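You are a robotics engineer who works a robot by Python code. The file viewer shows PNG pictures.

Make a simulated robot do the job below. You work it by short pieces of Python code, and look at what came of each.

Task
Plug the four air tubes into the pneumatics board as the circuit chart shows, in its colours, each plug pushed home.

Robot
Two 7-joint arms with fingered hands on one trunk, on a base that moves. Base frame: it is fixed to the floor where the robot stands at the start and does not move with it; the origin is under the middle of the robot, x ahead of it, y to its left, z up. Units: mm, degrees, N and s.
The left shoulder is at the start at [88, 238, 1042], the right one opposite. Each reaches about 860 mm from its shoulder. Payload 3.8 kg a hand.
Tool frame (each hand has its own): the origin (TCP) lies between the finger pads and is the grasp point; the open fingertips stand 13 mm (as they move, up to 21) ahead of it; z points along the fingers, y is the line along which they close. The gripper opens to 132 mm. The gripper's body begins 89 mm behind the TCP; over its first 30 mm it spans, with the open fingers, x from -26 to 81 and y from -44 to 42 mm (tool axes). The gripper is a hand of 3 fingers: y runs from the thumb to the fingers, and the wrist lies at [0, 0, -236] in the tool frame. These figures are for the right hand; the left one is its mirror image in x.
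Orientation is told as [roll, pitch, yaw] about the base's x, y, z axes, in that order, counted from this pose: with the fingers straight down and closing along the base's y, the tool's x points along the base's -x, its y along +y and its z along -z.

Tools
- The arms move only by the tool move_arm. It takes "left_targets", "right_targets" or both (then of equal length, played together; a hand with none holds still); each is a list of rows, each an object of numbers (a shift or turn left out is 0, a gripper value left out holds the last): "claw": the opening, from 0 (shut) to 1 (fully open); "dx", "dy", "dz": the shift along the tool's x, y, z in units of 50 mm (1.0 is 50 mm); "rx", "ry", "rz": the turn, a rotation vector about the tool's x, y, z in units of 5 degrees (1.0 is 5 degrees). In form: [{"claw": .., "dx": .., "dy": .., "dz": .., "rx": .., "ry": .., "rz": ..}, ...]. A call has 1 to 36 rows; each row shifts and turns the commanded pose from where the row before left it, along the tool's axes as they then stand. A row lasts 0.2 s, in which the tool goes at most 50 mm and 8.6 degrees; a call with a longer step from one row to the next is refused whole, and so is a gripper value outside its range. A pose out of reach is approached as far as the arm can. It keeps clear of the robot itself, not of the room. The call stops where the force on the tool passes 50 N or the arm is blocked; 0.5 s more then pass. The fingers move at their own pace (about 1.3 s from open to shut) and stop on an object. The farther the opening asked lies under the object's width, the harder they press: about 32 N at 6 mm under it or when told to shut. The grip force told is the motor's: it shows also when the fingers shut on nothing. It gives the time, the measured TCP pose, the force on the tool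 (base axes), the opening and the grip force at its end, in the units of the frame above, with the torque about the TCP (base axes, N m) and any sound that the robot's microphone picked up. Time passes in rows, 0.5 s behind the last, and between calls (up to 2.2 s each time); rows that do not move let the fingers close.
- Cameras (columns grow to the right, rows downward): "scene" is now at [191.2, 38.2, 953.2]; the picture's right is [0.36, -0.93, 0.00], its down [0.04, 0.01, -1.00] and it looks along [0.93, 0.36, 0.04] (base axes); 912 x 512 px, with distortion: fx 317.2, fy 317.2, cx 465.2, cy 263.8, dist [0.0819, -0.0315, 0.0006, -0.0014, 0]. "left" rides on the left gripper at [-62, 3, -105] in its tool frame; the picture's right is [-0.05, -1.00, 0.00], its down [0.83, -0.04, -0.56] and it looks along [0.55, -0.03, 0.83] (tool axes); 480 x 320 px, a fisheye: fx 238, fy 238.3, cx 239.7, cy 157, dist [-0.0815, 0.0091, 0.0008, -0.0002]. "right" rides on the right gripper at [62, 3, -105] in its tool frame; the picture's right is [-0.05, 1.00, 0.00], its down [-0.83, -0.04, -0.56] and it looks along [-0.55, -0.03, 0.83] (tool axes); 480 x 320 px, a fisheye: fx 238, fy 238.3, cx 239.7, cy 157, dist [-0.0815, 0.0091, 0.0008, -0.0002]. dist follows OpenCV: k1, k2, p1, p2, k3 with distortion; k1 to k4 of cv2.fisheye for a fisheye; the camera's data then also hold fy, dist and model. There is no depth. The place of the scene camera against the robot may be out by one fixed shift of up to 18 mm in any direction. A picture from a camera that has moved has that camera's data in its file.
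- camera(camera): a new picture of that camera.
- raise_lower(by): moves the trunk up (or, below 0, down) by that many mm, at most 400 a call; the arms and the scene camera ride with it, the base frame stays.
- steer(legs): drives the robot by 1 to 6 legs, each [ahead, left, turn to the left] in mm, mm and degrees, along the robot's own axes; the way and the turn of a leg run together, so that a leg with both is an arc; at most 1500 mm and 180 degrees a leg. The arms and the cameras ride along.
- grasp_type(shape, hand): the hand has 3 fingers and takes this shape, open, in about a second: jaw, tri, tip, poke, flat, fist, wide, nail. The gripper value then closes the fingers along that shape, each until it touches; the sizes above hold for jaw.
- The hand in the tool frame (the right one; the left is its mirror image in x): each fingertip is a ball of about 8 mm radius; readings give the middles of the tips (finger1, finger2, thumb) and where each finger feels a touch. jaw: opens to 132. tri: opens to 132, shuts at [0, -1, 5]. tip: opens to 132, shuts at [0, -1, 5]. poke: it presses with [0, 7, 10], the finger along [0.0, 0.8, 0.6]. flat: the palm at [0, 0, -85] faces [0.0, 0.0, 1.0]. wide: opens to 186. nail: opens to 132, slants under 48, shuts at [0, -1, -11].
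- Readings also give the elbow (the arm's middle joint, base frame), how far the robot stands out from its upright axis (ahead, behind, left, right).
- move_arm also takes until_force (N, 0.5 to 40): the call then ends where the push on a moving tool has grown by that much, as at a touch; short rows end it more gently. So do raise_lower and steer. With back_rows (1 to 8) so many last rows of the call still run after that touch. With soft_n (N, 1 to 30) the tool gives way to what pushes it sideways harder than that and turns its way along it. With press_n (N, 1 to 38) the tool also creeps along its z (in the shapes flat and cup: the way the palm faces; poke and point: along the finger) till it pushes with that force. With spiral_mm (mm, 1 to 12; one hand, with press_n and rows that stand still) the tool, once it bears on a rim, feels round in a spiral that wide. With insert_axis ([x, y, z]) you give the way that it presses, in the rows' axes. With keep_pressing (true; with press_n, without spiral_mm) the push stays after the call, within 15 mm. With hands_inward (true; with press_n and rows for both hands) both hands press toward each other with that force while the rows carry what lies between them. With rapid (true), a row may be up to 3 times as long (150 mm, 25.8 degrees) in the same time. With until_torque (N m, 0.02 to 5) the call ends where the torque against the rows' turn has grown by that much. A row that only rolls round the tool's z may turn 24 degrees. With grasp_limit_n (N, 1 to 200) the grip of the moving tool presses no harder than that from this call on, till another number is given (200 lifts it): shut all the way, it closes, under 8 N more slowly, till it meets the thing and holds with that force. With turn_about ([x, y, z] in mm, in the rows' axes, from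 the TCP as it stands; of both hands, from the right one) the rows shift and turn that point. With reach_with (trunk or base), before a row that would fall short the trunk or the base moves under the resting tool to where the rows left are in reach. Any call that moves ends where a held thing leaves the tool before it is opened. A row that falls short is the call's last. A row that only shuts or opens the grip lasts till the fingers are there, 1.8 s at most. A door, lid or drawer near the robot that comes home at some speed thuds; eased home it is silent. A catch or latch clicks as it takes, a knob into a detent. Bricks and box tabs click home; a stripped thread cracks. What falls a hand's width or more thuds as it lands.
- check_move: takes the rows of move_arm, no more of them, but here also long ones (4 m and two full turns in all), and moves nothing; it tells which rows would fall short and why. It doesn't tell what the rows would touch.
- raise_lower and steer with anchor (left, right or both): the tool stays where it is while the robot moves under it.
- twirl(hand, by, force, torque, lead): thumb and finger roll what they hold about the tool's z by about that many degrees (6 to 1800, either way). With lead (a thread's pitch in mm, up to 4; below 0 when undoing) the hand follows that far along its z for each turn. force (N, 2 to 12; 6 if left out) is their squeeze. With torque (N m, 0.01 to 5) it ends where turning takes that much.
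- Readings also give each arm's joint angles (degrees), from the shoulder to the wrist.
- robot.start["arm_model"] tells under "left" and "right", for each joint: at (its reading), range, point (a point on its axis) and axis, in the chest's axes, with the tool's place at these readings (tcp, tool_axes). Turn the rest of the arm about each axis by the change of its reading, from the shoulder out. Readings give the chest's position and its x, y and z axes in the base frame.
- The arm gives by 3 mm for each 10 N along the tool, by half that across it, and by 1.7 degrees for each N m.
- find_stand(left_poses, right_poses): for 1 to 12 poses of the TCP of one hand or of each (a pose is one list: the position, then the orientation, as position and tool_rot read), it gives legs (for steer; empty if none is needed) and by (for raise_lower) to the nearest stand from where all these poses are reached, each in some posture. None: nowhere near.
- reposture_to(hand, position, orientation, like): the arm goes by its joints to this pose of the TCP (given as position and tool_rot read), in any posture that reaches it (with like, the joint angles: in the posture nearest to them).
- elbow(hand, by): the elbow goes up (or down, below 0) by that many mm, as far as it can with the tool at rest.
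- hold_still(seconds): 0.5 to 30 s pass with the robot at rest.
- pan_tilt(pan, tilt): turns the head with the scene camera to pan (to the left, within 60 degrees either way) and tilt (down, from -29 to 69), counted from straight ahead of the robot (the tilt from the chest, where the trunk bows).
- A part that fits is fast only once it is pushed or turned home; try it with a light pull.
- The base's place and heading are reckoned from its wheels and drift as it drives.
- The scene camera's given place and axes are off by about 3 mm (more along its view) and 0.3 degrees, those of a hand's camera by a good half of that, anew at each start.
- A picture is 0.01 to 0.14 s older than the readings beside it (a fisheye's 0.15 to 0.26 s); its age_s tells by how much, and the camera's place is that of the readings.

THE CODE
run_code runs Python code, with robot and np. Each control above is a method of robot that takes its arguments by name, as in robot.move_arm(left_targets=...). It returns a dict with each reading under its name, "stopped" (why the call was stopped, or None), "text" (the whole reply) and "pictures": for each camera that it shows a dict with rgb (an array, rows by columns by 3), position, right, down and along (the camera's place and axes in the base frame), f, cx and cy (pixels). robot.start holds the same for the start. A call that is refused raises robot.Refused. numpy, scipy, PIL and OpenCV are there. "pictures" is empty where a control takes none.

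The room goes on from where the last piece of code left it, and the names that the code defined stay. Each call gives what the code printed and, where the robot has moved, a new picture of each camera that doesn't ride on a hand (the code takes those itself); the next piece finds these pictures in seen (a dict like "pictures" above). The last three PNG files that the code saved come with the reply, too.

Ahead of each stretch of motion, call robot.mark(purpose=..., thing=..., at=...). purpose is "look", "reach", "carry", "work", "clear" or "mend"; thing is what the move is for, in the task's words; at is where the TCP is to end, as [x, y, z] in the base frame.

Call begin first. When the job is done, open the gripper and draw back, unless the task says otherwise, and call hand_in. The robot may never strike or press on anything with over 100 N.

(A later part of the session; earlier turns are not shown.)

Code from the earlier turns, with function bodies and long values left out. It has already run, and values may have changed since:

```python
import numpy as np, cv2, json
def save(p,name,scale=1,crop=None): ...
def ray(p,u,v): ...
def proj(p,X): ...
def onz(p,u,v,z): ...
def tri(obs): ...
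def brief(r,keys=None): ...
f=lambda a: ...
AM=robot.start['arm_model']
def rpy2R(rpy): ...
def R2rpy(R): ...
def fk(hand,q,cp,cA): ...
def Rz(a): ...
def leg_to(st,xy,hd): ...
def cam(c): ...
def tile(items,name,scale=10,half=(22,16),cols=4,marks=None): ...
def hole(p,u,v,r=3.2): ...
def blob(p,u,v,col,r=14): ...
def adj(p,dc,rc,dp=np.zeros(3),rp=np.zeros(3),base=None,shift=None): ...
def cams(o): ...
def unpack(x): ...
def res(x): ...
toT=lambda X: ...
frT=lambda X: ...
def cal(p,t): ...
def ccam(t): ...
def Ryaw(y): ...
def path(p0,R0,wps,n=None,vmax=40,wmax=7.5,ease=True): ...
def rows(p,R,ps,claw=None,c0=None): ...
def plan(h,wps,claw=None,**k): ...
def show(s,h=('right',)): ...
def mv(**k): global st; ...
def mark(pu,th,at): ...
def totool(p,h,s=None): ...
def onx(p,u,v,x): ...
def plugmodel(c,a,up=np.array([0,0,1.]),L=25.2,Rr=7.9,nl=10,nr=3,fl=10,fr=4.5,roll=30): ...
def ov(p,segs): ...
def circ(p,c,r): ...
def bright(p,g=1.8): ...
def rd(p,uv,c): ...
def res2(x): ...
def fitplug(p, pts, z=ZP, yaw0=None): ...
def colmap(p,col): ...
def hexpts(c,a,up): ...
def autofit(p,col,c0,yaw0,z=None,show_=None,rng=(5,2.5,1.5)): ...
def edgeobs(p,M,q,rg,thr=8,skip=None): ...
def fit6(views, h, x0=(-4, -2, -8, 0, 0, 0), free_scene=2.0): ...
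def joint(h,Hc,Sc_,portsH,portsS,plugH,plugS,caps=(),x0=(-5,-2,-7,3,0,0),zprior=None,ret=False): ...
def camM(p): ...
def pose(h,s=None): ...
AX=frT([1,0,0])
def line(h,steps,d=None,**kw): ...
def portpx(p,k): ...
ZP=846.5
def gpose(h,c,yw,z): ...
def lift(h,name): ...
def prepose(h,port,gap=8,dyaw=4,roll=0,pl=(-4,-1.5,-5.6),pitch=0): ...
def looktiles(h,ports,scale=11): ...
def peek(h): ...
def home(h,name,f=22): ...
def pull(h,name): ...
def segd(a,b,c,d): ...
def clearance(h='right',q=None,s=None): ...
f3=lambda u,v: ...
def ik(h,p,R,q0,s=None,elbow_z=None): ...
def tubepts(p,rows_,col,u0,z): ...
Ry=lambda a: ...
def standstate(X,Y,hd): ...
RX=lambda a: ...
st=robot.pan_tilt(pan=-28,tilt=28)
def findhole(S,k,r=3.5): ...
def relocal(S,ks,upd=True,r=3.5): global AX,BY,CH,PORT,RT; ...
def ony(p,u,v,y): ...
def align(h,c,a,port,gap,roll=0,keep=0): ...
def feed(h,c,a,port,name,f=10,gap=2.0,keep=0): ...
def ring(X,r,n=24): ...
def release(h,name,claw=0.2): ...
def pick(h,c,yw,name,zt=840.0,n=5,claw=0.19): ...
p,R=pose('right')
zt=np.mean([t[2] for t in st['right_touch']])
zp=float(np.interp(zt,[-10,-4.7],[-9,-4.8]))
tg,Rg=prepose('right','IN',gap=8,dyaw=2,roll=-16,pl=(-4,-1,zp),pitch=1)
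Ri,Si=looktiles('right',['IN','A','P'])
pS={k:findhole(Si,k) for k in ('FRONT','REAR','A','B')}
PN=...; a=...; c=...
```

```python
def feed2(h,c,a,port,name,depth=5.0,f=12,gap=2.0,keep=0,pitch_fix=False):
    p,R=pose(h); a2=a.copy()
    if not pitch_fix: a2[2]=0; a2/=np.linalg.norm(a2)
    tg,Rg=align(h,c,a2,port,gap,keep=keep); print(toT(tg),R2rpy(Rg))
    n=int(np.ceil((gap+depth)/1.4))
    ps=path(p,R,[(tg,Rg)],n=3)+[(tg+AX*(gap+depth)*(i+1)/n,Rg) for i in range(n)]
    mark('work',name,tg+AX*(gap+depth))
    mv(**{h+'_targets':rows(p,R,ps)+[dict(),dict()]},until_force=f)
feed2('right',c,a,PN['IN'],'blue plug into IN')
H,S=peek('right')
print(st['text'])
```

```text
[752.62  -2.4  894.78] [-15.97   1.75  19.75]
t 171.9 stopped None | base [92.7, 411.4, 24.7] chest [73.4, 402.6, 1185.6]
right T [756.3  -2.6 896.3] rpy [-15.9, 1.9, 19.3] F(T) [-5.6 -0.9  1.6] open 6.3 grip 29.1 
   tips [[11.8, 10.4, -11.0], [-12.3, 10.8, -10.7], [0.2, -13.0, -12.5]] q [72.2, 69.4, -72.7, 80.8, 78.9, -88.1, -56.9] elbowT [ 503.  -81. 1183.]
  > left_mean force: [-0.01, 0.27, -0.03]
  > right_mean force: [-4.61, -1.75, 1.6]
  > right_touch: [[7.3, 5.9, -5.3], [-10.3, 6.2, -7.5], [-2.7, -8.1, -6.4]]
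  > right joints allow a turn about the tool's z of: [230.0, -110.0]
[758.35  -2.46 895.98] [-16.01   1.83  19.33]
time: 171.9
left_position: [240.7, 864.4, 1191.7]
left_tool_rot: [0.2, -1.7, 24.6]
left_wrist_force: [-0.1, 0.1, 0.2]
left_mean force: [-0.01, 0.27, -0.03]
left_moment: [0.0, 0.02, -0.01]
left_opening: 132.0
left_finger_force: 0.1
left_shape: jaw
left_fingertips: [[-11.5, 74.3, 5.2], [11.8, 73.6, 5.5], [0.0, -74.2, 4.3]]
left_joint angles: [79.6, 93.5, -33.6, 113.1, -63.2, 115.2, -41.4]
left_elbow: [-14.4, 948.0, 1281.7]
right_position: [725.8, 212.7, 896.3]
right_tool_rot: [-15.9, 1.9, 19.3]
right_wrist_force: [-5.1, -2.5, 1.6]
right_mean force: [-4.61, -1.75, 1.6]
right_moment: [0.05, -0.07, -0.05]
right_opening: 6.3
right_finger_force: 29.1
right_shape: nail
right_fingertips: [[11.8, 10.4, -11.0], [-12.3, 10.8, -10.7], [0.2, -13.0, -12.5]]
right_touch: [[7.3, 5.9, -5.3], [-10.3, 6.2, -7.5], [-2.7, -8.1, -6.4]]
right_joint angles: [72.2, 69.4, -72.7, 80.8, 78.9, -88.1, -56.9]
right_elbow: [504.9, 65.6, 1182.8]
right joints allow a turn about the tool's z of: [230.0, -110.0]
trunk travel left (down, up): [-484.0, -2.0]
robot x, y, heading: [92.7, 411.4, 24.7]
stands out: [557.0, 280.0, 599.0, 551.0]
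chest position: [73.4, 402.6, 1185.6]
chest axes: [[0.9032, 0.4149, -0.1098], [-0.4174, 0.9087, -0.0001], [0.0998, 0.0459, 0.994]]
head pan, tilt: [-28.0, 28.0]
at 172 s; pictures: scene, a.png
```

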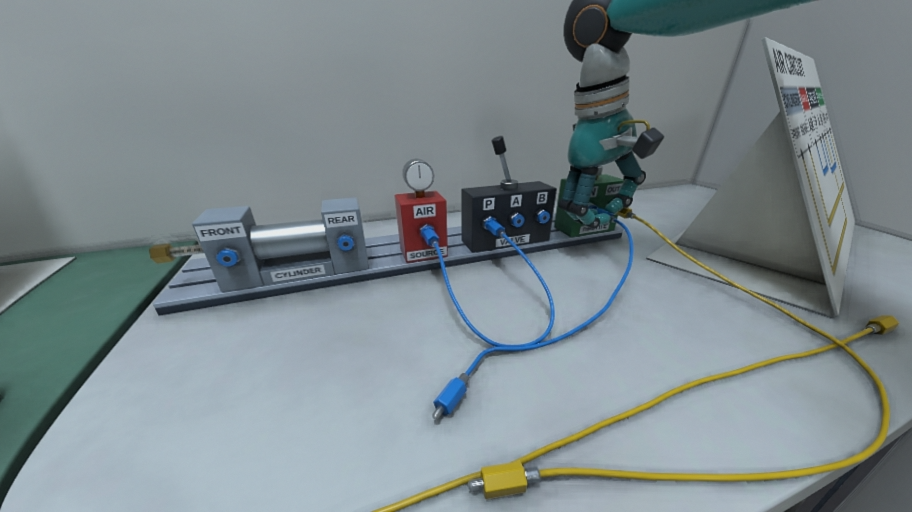

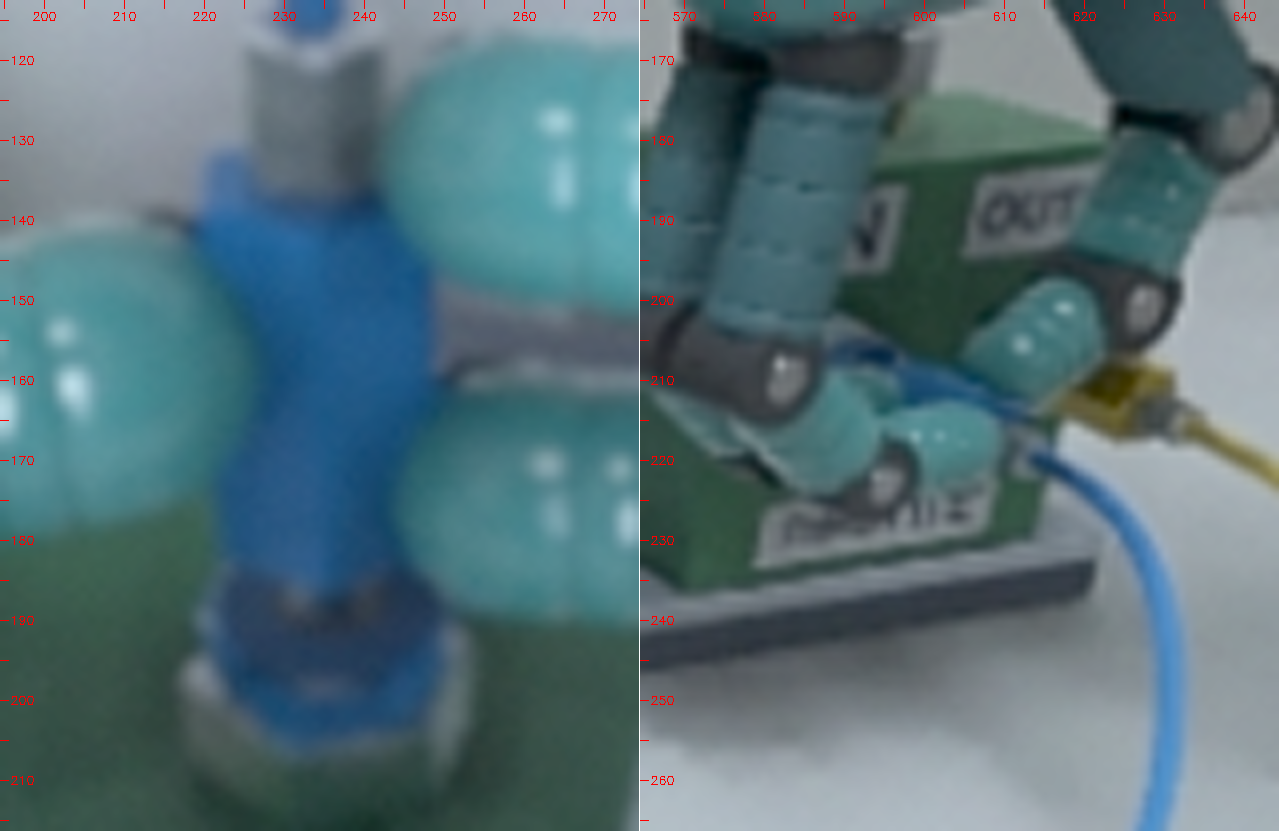

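```python
def home2(h,name,steps,f=24):
    p,R=pose(h); mark('work',name,p+AX*5)
    s=mv(**{h+'_targets':line(h,steps)+[dict(),dict()]},until_force=f)
    print([l for l in s['text'].split('\n') if 'sound' in l or 'snap' in l or 'heard' in l])
    return 'snap' in s['text']
ok=home2('right','blue plug into IN',[2,2,2,2,1.5,1.5,1.5,1.0])
print(ok); H,S=peek('right')
```

```text
t 174.7 stopped None | base [92.7, 411.4, 24.7] chest [73.1, 401.2, 1184.7]
right T [763.6  -2.4 895.7] rpy [-16.0, 2.3, 19.2] F(T) [-16.9   2.2   4.4] open 6.4 grip 28.9 
   tips [[11.8, 10.4, -11.0], [-12.3, 10.8, -10.7], [0.2, -13.0, -12.5]] q [72.6, 67.8, -72.7, 77.6, 78.9, -88.4, -58.6] elbowT [ 511.  -71. 1182.]
  > left_mean force: [-0.17, -0.06, -0.18]
  > right_mean force: [-17.39, -3.02, 4.18]
  > right_touch: [[8.4, 6.2, -6.1], [-10.1, 6.4, -6.8], [-2.7, -6.7, -6.6]]
  > right joints allow a turn about the tool's z of: [230.0, -110.0]
  > heard: snap
['heard: snap']
True
[764.73  -2.04 895.99] [-16.1    2.15  19.29]
at 175 s; pictures: scene, a.png
```

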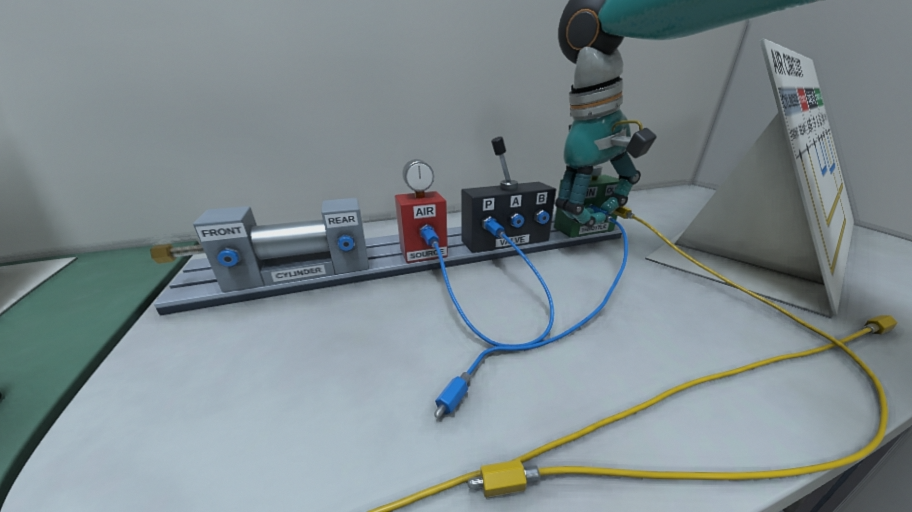

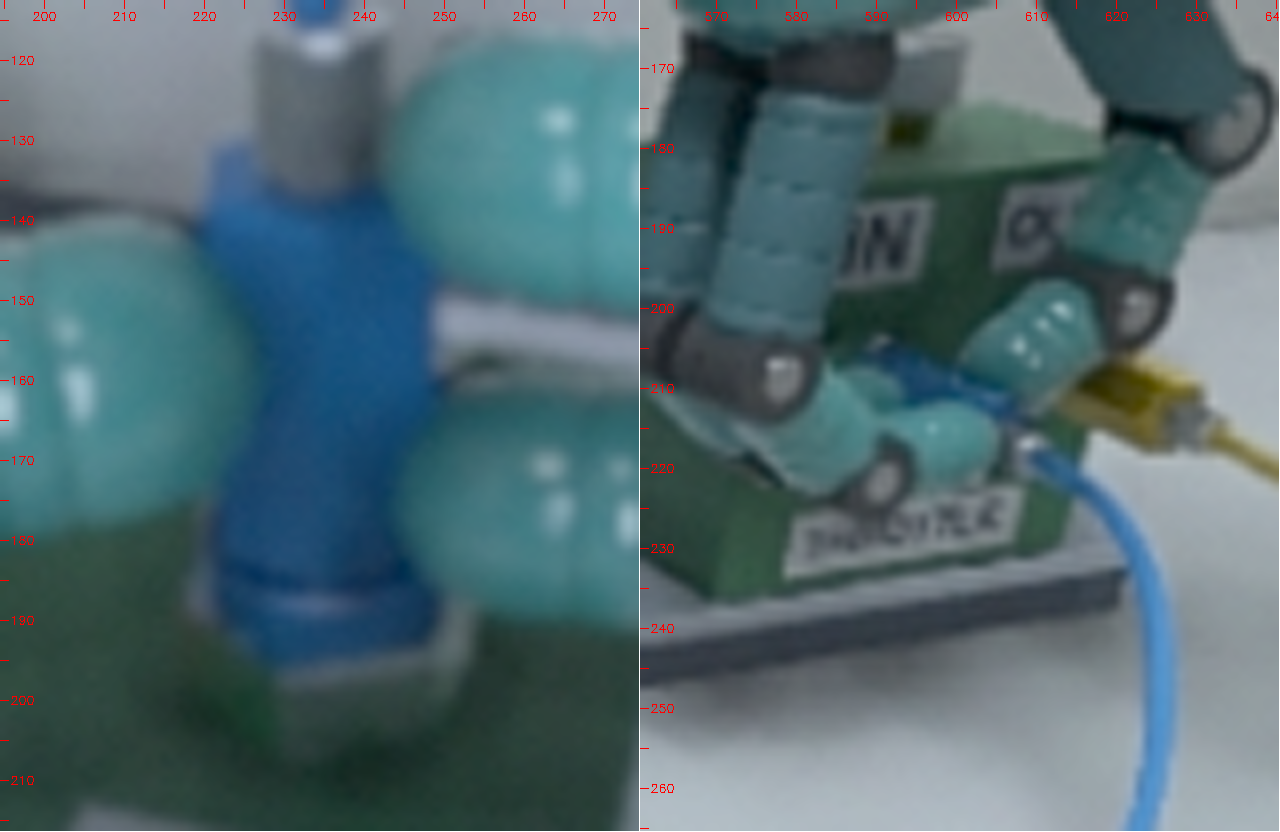

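```python
d=pull('right','blue plug in IN'); print(d); H,S=peek('right')
for k,(u,v) in dict(noz=(438,418),fer=(468,376)).items(): print(k,toT(onz(S,u,v,ZP)))
tile([(bright(S,1.2),455,395)],'b.png',8,(55,45),1)
```

```text
t 175.9 stopped None | base [92.8, 411.4, 24.7] chest [75.1, 401.1, 1185.8]
right T [763.2  -2.1 895.7] rpy [-15.9, 1.6, 19.4] F(T) [ 6.8 -0.4  1.5] open 6.4 grip 28.6 
   tips [[11.8, 10.4, -11.0], [-12.3, 10.8, -10.7], [0.2, -13.0, -12.5]] q [73.1, 68.8, -74.1, 79.3, 79.4, -87.2, -57.4] elbowT [ 505.  -76. 1188.]
  > left_mean force: [0.12, -0.31, 0.37]
  > right_mean force: [6.36, 1.39, 1.42]
  > right_touch: [[8.0, 5.9, -4.8], [-9.6, 4.7, -6.7], [-2.4, -8.5, -5.5]]
  > right joints allow a turn about the tool's z of: [230.0, -110.0]
11.436923640806844
[763.79  -2.57 895.5 ] [-15.97   1.48  19.3 ]
noz [560.58 309.17 846.5 ]
fer [589.75 274.63 846.5 ]
at 176 s; pictures: scene, a.png, b.png
```

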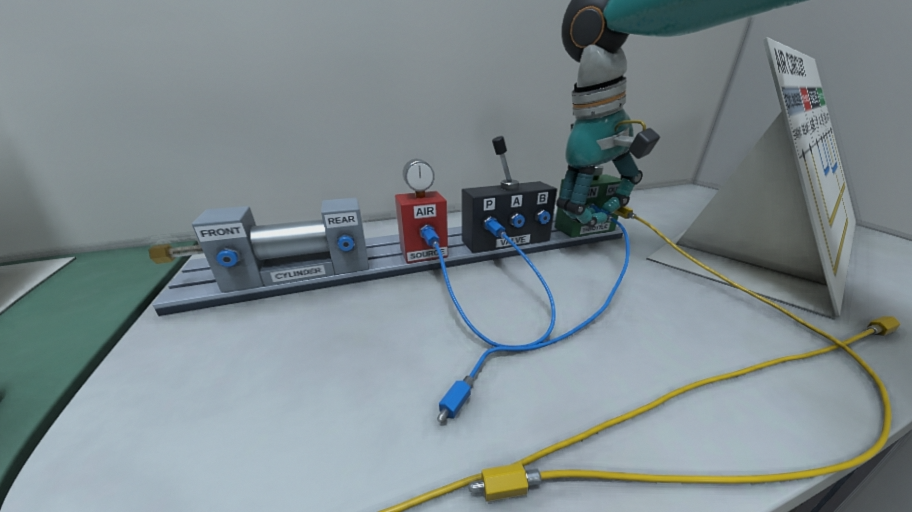

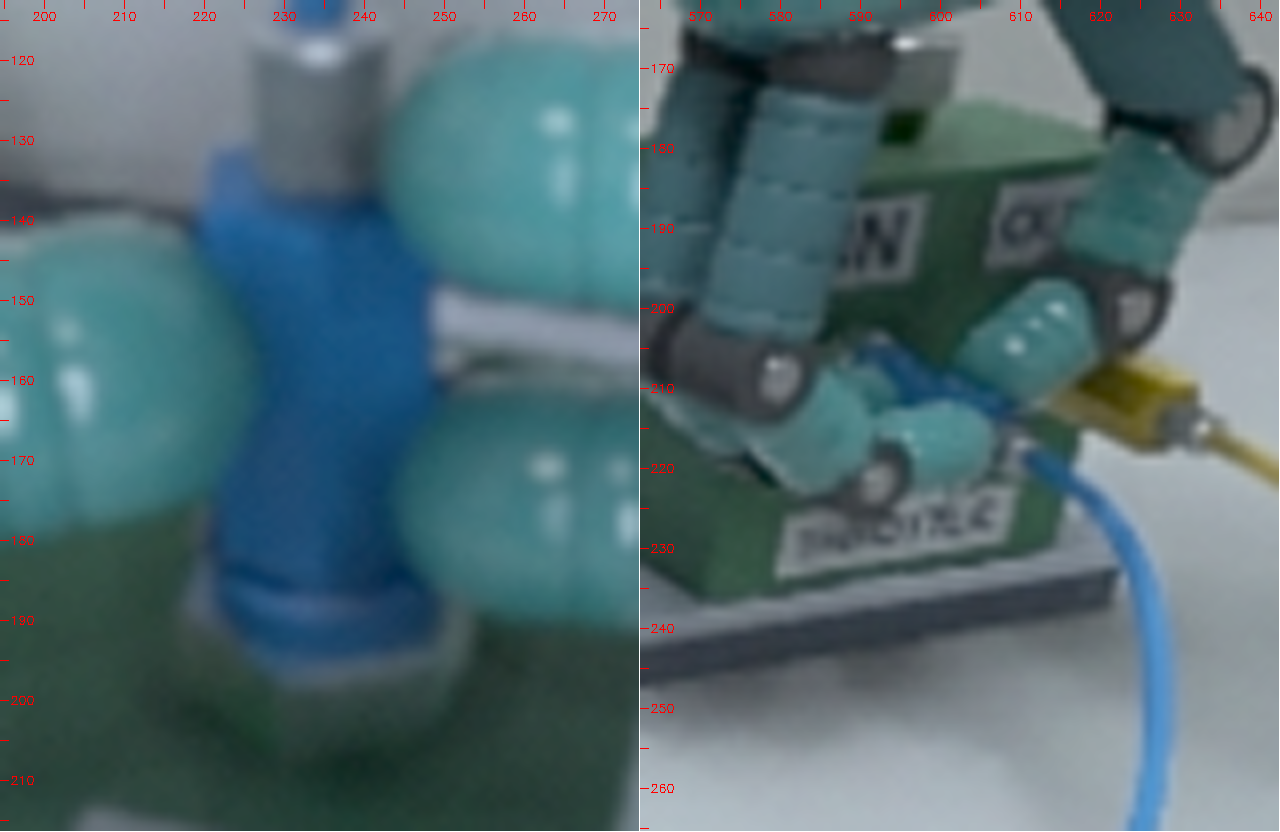

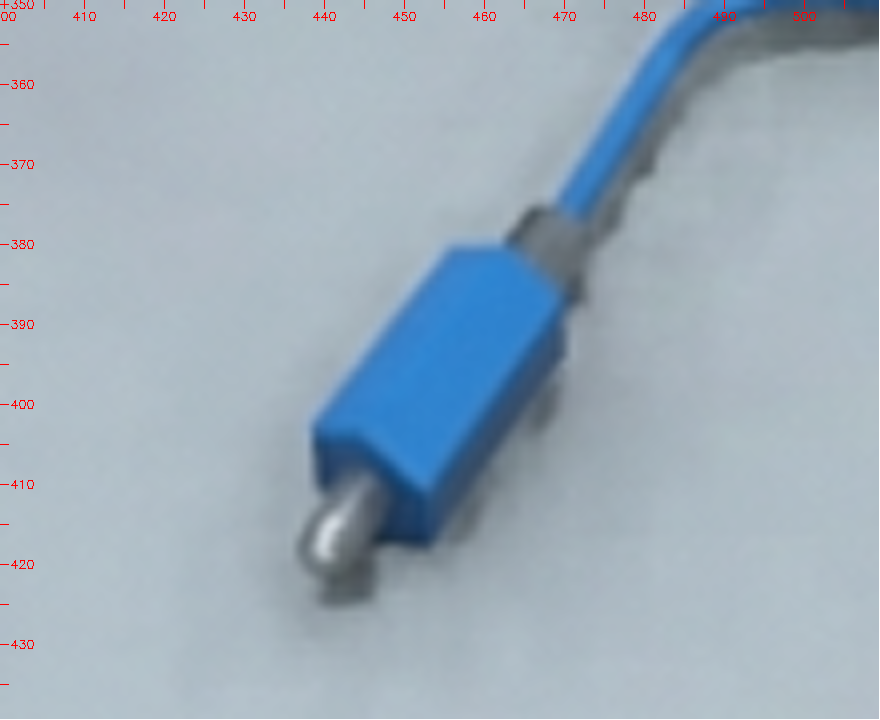

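```python
n_=onz(S,440.5,418,ZP); f_=onz(S,469.5,378.5,ZP); d_=(n_-f_); L_=np.linalg.norm(d_); d_/=L_; yw=np.degrees(np.arctan2(d_[1],d_[0])); c0=(n_+f_)/2
print(L_,yw,toT(c0))
c1,yw1=autofit(S,'b',c0,yw,show_='b.png')
for j,m in enumerate(robot.start['arm_model']['right']['joints'] if 'joints' in robot.start['arm_model']['right'] else []): print(j,m['range'])
print(robot.start['arm_model']['right'].keys())
```

```text
42.616897564623486 145.6252330486859 [573.38 290.88 846.5 ]
autofit n 30 rms 1.26 mean 0.86 T [578.32 288.13 846.5 ] yaw 143.1
dict_keys(['at', 'range', 'point', 'axis', 'slides', 'tcp', 'tool_axes'])
at 176 s; pictures: b.png
```

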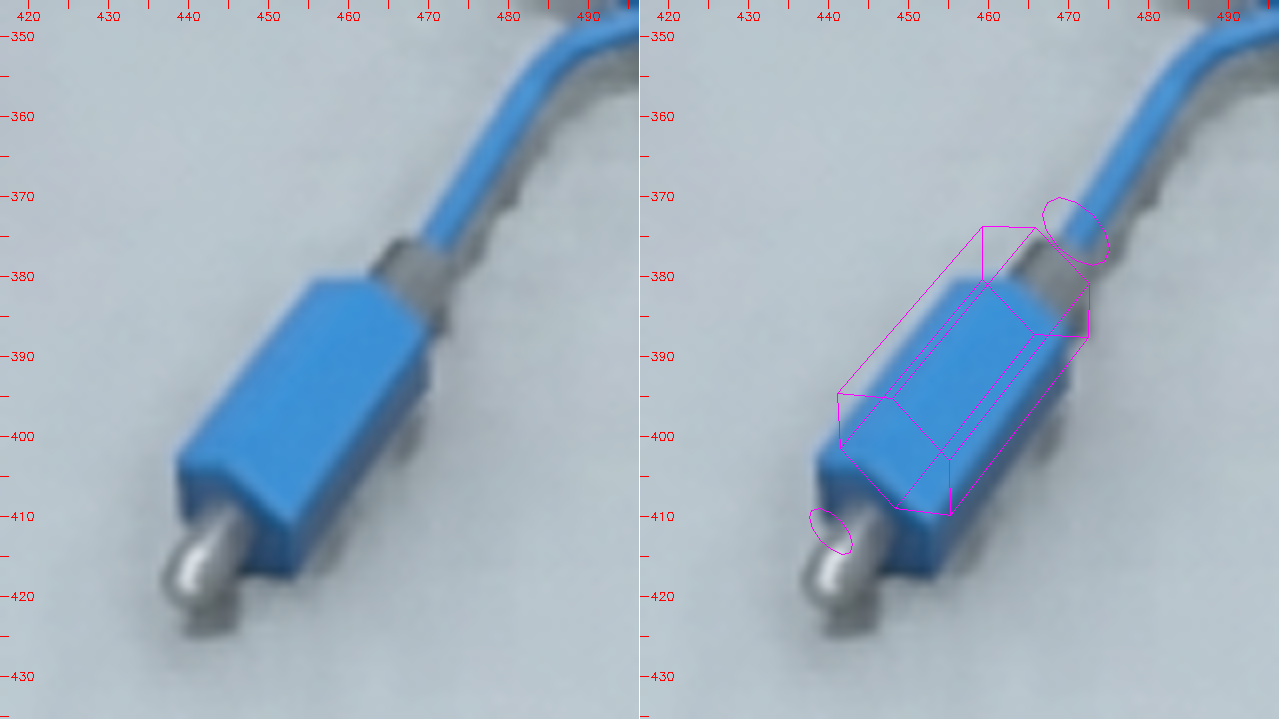

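```python
print(AM['right']['range'])
g,Rg=gpose('right',c0,yw,878)
p,R=pose('right')
w1=p-R[:,2]*28-AX*4
wps=[(w1,R),(frT([700,40,965]),None),(frT([600,235,950]),None),(g+[0,0,25],Rg),(g,Rg)]
rr=plan('right',wps,claw=0.2,vmax=45,wmax=8.3); print(len(rr))
r=robot.check_move(right_targets=rr); print(r['text'][:900])
q=np.array(st['right_joint angles'])
for (pp,RR) in path(p,R,wps,vmax=45,wmax=8.3):
    q,e=ik('right',pp,RR,q); print(toT(pp).round(),R2rpy(RR).round(),q.round(),round(e,1),clearance('right',q)[0])
```

```text
[[-66.0, 170.0], [-23.0, 147.0], [-147.0, 147.0], [2.0, 144.0], [-164.0, 164.0], [-115.0, 115.0], [-172.0, 172.0]]
19
every row is in reach
right fingertips at the last pose, as now bent (base frame): [[469.0, 421.0, 889.0], [449.0, 434.0, 889.0], [472.0, 447.0, 890.0]]
[763.   1. 910.] [-16.   1.  19.] [ 74.  69. -74.  80.  80. -89. -57.] 0.0 [191.  97. 150.]
[756.   8. 930.] [-16.   2.  23.] [ 76.  71. -73.  84.  81. -91. -59.] 0.0 [200. 110. 147.]
[740.  18. 947.] [-15.   3.  31.] [ 77.  74. -72.  90.  82. -91. -63.] 0.0 [215. 124. 140.]
[719.  28. 960.] [-14.   4.  39.] [ 77.  77. -71.  98.  83. -92. -67.] 0.0 [231. 140. 137.]
[700.  40. 965.] [-13.   4.  46.] [ 77.  80. -71. 104.  84. -91. -71.] 0.0 [242. 152. 141.]
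[686.  53. 965.] [-12.   5.  54.] [ 77.  81. -71. 108.  85. -90. -75.] 0.0 [248. 162. 151.]
[673.  71. 964.] [-11.   5.  62.] [ 77.  81. -70. 112.  85. -90. -79.] 0.0 [248. 172. 167.]
[661.  91. 964.] [-9.  6. 70.] [ 77.  80. -70. 115.  85. -89. -83.] 0.0 [245. 181. 186.]
[650. 114. 962.] [-8.  6. 78.] [ 77.  79. -70. 118.  85. -89. -87.] 0.0 [237. 188. 207.]
[639. 137. 961.] [-7.  6. 86.] [ 78.  76. -70. 120.  86. -89. -91.] 0.0 [227. 192. 230.]
[630. 162. 959.] [-6.  5. 94.] [ 79.  74. -70. 122.  86. -89. -94.] 0.0 [216. 194. 253.]
[621. 185. 957.] [ -5.   5. 102.] [ 79.  71. -70. 123.  86. -89. -99.] 0.0 [204. 192. 276.]
[612. 208. 954.] [ -3.   4. 110.] [  80.   68.  -70.  123.   86.  -89. -103.] 0.0 [193. 188. 298.]
[603. 228. 951.] [ -3.   4. 118.] [  80.   65.  -70.  124.   86.  -88. -108.] 0.0 [184. 183. 317.]
[594. 248. 946.] [ -2.   3. 126.] [  80.   62.  -71.  124.   86.  -88. -113.] 0.0 [175. 175. 336.]
[584. 270. 932.] [ -1.   2. 134.] [  80.   59.  -72.  123.   85.  -87. -118.] 0.0 [165. 165. 357.]
[576. 285. 913.] [ -0.   1. 142.] [  79.   56.  -73.  122.   83.  -85. -124.] 0.0 [159. 159. 371.]
[575. 287. 893.] [  0.   0. 146.] [  77.   55.  -75.  121.   81.  -84. -128.] 0.0 [154. 154. 372.]
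[575. 287. 878.] [  0.   0. 146.] [  76.   54.  -76.  120.   79.  -83. -128.] 0.0 [152. 152. 372.]
at 176 s; pictures: scene
```

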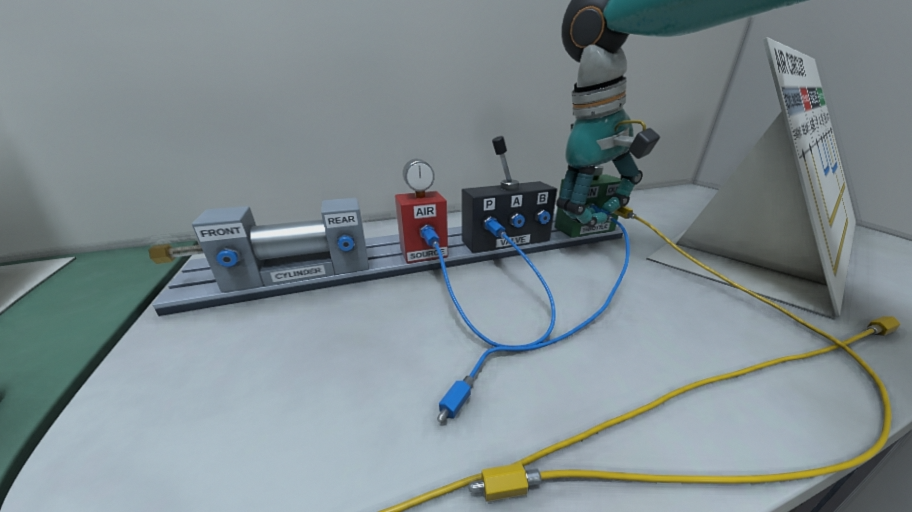

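```python
release('right','blue plug in IN',claw=0.185)
p,R=pose('right'); print(toT(p),R2rpy(R))
w1=p-R[:,2]*28-AX*4
wps=[(w1,R),(frT([700,40,965]),None),(frT([600,235,950]),None),(g+[0,0,25],Rg),(g,Rg)]
if st['stopped'] is None and np.linalg.norm(st['right_wrist_force'])<4:
    mark('reach','second plug of the blue tube',g)
    mv(right_targets=plan('right',wps,claw=0.19,vmax=45,wmax=8.3),until_force=None) if False else mv(right_targets=plan('right',wps,claw=0.19,vmax=45,wmax=8.3))
    Rj=ccam('right'); save(Rj,'r.png',3)
    c,yw=autofit(Rj,'b',c0,yw,show_='b.png')
```

```text
t 177.6 stopped None | base [92.8, 411.4, 24.7] chest [74.6, 403.0, 1184.3]
right T [762.3  -4.1 894.9] rpy [-15.8, 1.9, 19.4] F(T) [0.2 0.1 0.4] open 24.5 grip 0.0 
   tips [[12.2, 20.0, -10.7], [-12.6, 20.1, -10.8], [0.4, -21.7, -11.8]] q [73.2, 68.7, -74.1, 78.8, 79.5, -87.4, -57.9] elbowT [ 507.  -73. 1187.]
  > right joints allow a turn about the tool's z of: [230.0, -110.0]
[764.15  -3.63 896.58] [-16.08   1.86  19.39]
t 181.8 stopped None | base [92.8, 411.4, 24.7] chest [74.8, 403.2, 1184.1]
right T [573.1 288.  878. ] rpy [-0.1, 0.0, 145.8] F(T) [ 0.1 -0.8  0.2] open 24.6 grip 0.0 
   tips [[11.6, 20.5, -10.1], [-12.6, 20.1, -10.8], [0.4, -21.7, -11.8]] q [75.4, 53.9, -75.6, 120.8, 78.8, -82.8, -128.3] elbowT [ 549.   -9. 1159.]
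  > right joints allow a turn about the tool's z of: [310.0, -40.0]
autofit n 36 rms 0.19 mean 0.07 T [573.63 289.81 846.5 ] yaw 145.8
at 182 s; pictures: scene, r.png, b.png
```

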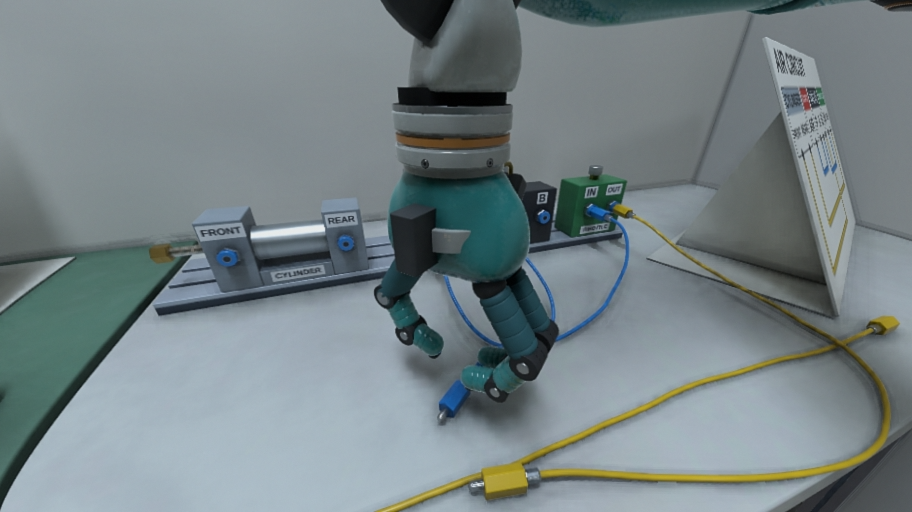

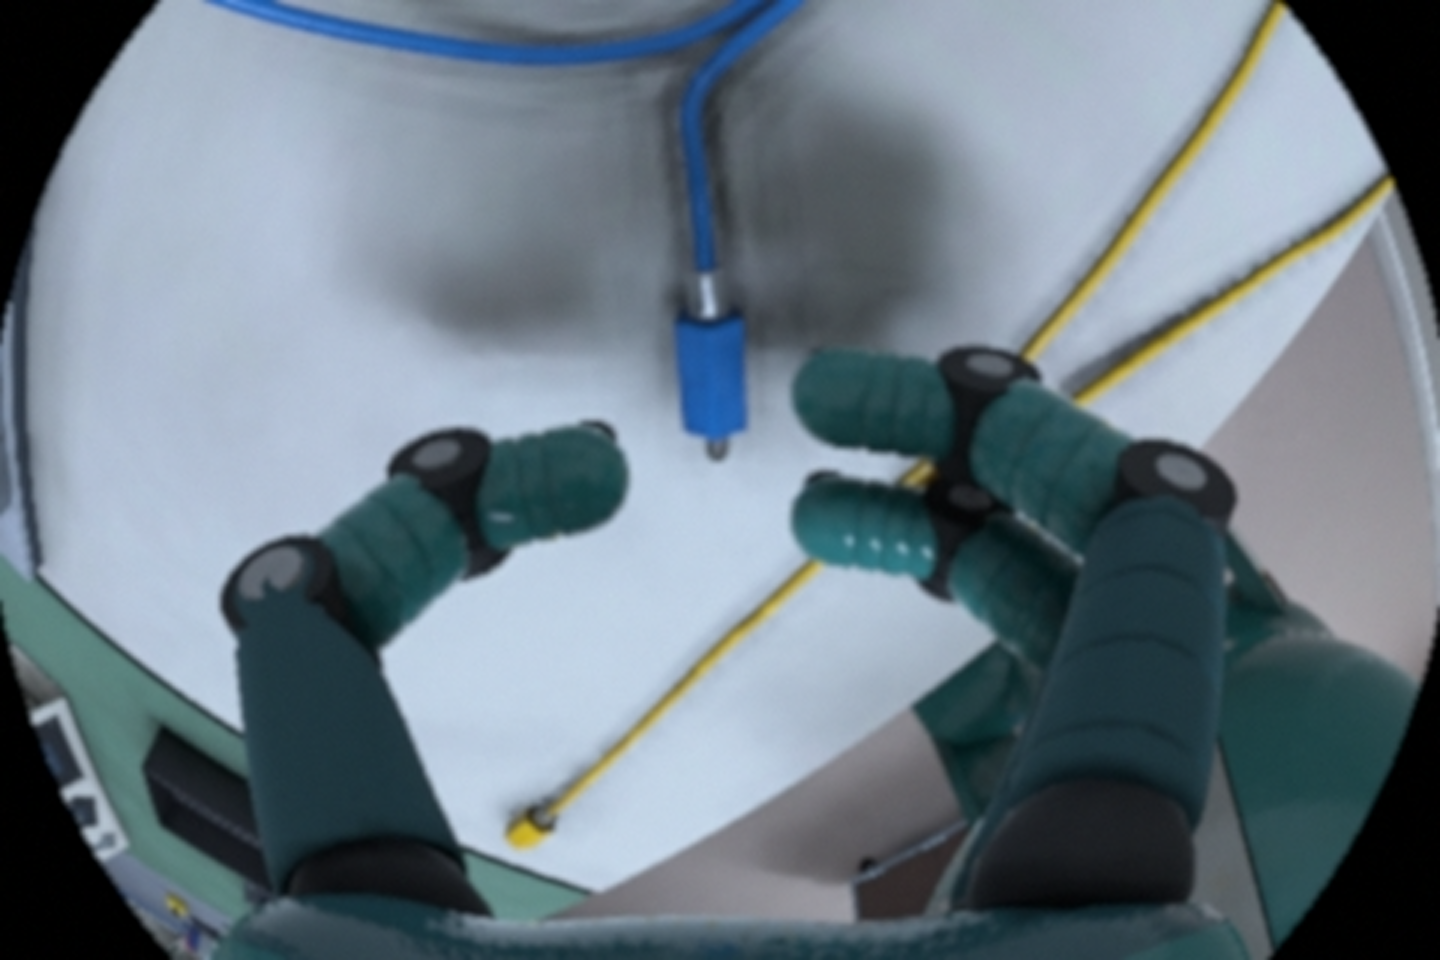

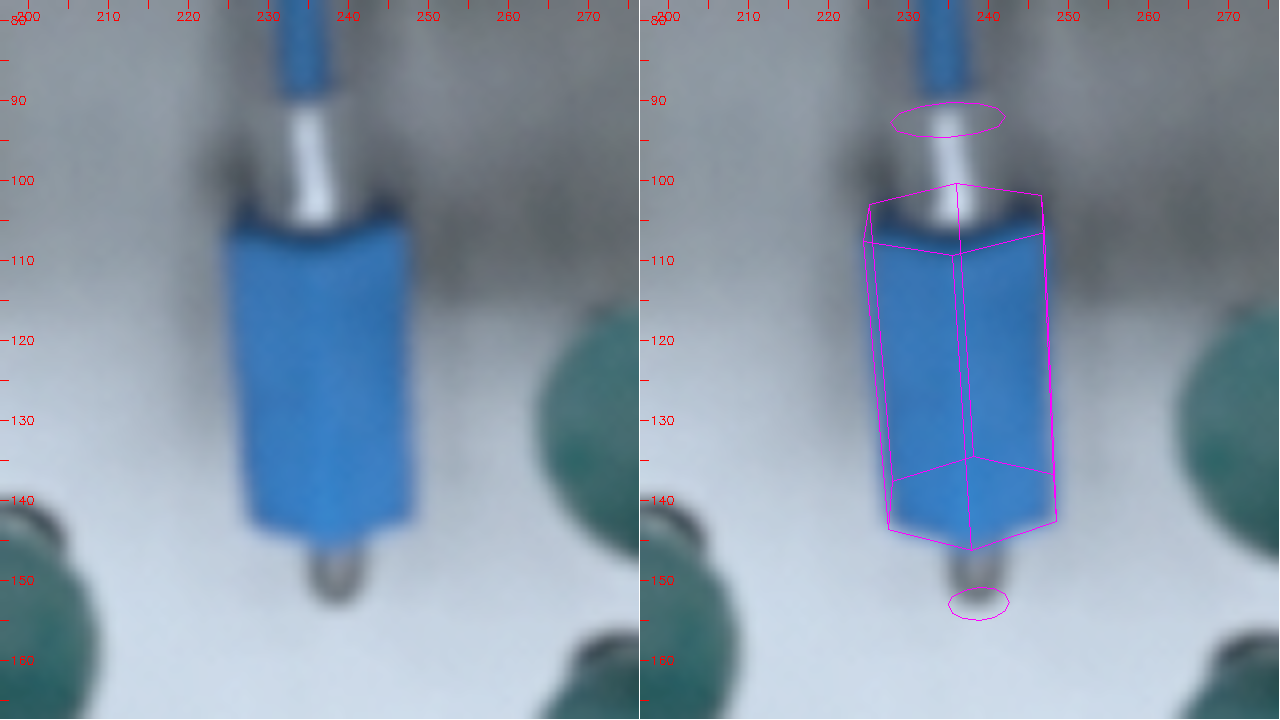

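```python
pick('right',c,yw,'second plug of the blue tube',claw=0.19)
print(st['right_opening'],st.get('right_touch'))
lift('right','second plug of the blue tube')
H,S=peek('right'); save(H,'r.png',2)
```

```text
t 183.1 stopped None | base [92.8, 411.4, 24.7] chest [74.8, 403.2, 1184.1]
right T [573.4 286.1 841.2] rpy [-0.1, 0.0, 145.7] F(T) [-0.1  0.1  0.3] open 24.6 grip 0.0 
   tips [[11.6, 20.5, -10.1], [-12.6, 20.1, -10.8], [0.4, -21.7, -11.8]] q [71.9, 52.5, -78.1, 118.7, 73.9, -80.1, -129.0] elbowT [ 544.   -6. 1137.]
  > right joints allow a turn about the tool's z of: [320.0, -40.0]
t 184.3 stopped None | base [92.8, 411.4, 24.7] chest [74.5, 403.0, 1184.2]
right T [572.9 283.6 836.3] rpy [-0.1, 0.1, 145.7] F(T) [-1.2 -0.8  3.5] open 24.8 grip 0.0 
   tips [[11.3, 20.4, -10.8], [-12.6, 20.1, -10.8], [0.4, -21.7, -11.8]] q [71.6, 52.3, -78.4, 118.5, 73.5, -79.9, -129.0] elbowT [ 548.   -7. 1132.]
  > left_mean force: [0.16, 0.03, -0.1]
  > right_mean force: [0.1, -0.19, 0.83]
  > right_touch: [[10.6, 16.9, -3.0], [-12.2, 18.4, -1.8], [0.0, -22.0, -2.6]]
  > right joints allow a turn about the tool's z of: [320.0, -40.0]
t 185.4 stopped None | base [92.8, 411.4, 24.7] chest [74.6, 403.0, 1184.1]
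right T [573.2 285.6 837.3] rpy [-0.1, 0.0, 145.7] F(T) [0.1 0.3 2.3] open 10.6 grip 5.2 
   tips [[11.7, 11.9, -10.5], [-11.9, 13.2, -10.9], [0.0, -16.3, -12.1]] q [71.6, 52.3, -78.3, 118.6, 73.5, -79.9, -128.9] elbowT [ 548.   -7. 1132.]
  > left_mean force: [0.0, 0.32, 0.26]
  > right_mean force: [0.15, -0.46, 3.2]
  > right_touch: [[9.5, 7.0, -9.6], [-12.6, 7.1, -10.0], [0.0, -11.3, -7.8]]
  > right joints allow a turn about the tool's z of: [320.0, -40.0]
10.6 [[9.5, 7.0, -9.6], [-12.6, 7.1, -10.0], [0.0, -11.3, -7.8]]
t 186.2 stopped None | base [92.8, 411.4, 24.7] chest [74.7, 403.1, 1184.1]
right T [572.3 285.7 843.6] rpy [-0.2, 0.0, 145.7] F(T) [-0.6 -0.6 -0.3] open 10.5 grip 5.5 
   tips [[11.7, 11.9, -10.5], [-12.0, 12.3, -11.1], [0.0, -15.2, -11.8]] q [72.2, 52.6, -77.8, 119.2, 74.3, -80.4, -128.7] elbowT [ 550.   -5. 1138.]
  > right_touch: [[9.0, 6.0, -11.3], [-11.0, 6.0, -11.7], [0.2, -7.6, -10.6]]
  > right joints allow a turn about the tool's z of: [310.0, -40.0]
t 187.3 stopped None | base [92.8, 411.4, 24.7] chest [74.8, 403.1, 1184.1]
right T [573.5 284.7 860. ] rpy [-0.1, 0.0, 145.7] F(T) [0.3 0.7 0.7] open 8.9 grip 9.7 
   tips [[11.7, 11.9, -10.5], [-12.0, 12.3, -11.1], [-0.2, -14.0, -11.6]] q [73.6, 53.6, -76.6, 120.3, 76.4, -81.6, -128.5] elbowT [ 547.   -9. 1147.]
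  > right_touch: [[9.0, 6.2, -11.6], [-9.9, 5.4, -11.9], [0.2, -8.2, -11.3]]
  > right joints allow a turn about the tool's z of: [310.0, -40.0]
[573.57 284.66 860.79] [ -0.19  -0.07 145.7 ]
at 187 s; pictures: scene, a.png, r.png
```

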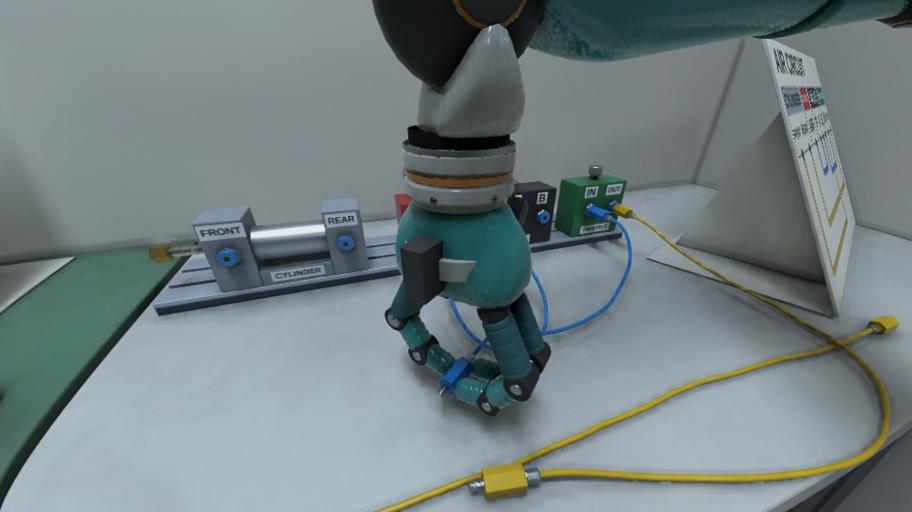

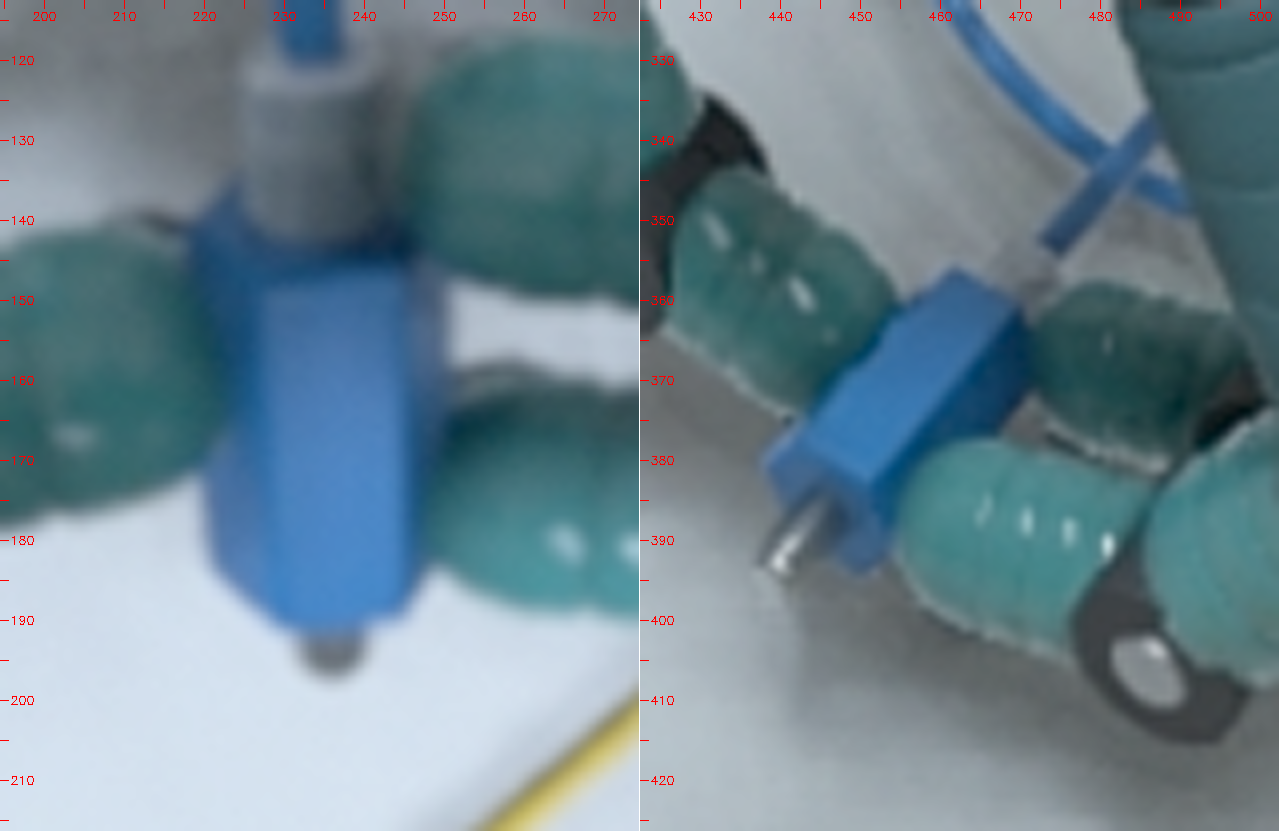

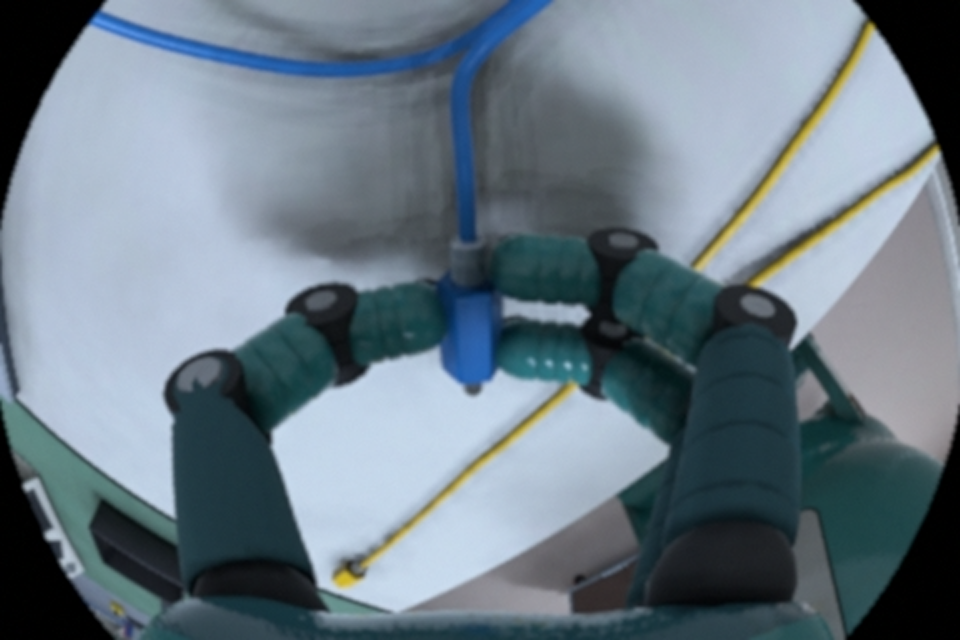

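```python
p,R=pose('right'); mark('carry','second plug of the blue tube',p+[0,0,14])
mv(right_targets=[dict(dz=-d/50,claw=0.0) for d in (2,3,3,3,3)],grasp_limit_n=28)
H,S=peek('right')
```

```text
t 188.6 stopped None | base [92.8, 411.4, 24.7] chest [74.8, 403.1, 1184.1]
right T [574.6 285.  875. ] rpy [-0.1, 0.0, 145.7] F(T) [-0.1  0.3 -0.2] open 8.4 grip 19.6 
   tips [[11.9, 10.9, -10.0], [-12.7, 11.2, -11.5], [-0.2, -14.0, -11.6]] q [74.8, 54.3, -75.6, 120.9, 78.3, -82.6, -128.6] elbowT [ 549.  -13. 1155.]
  > right_touch: [[9.6, 7.1, -11.7], [-11.2, 6.1, -11.8], [-0.7, -7.4, -11.7]]
  > right joints allow a turn about the tool's z of: [310.0, -40.0]
[575.11 284.45 875.63] [ -0.21  -0.11 145.73]
at 189 s; pictures: scene, a.png
```

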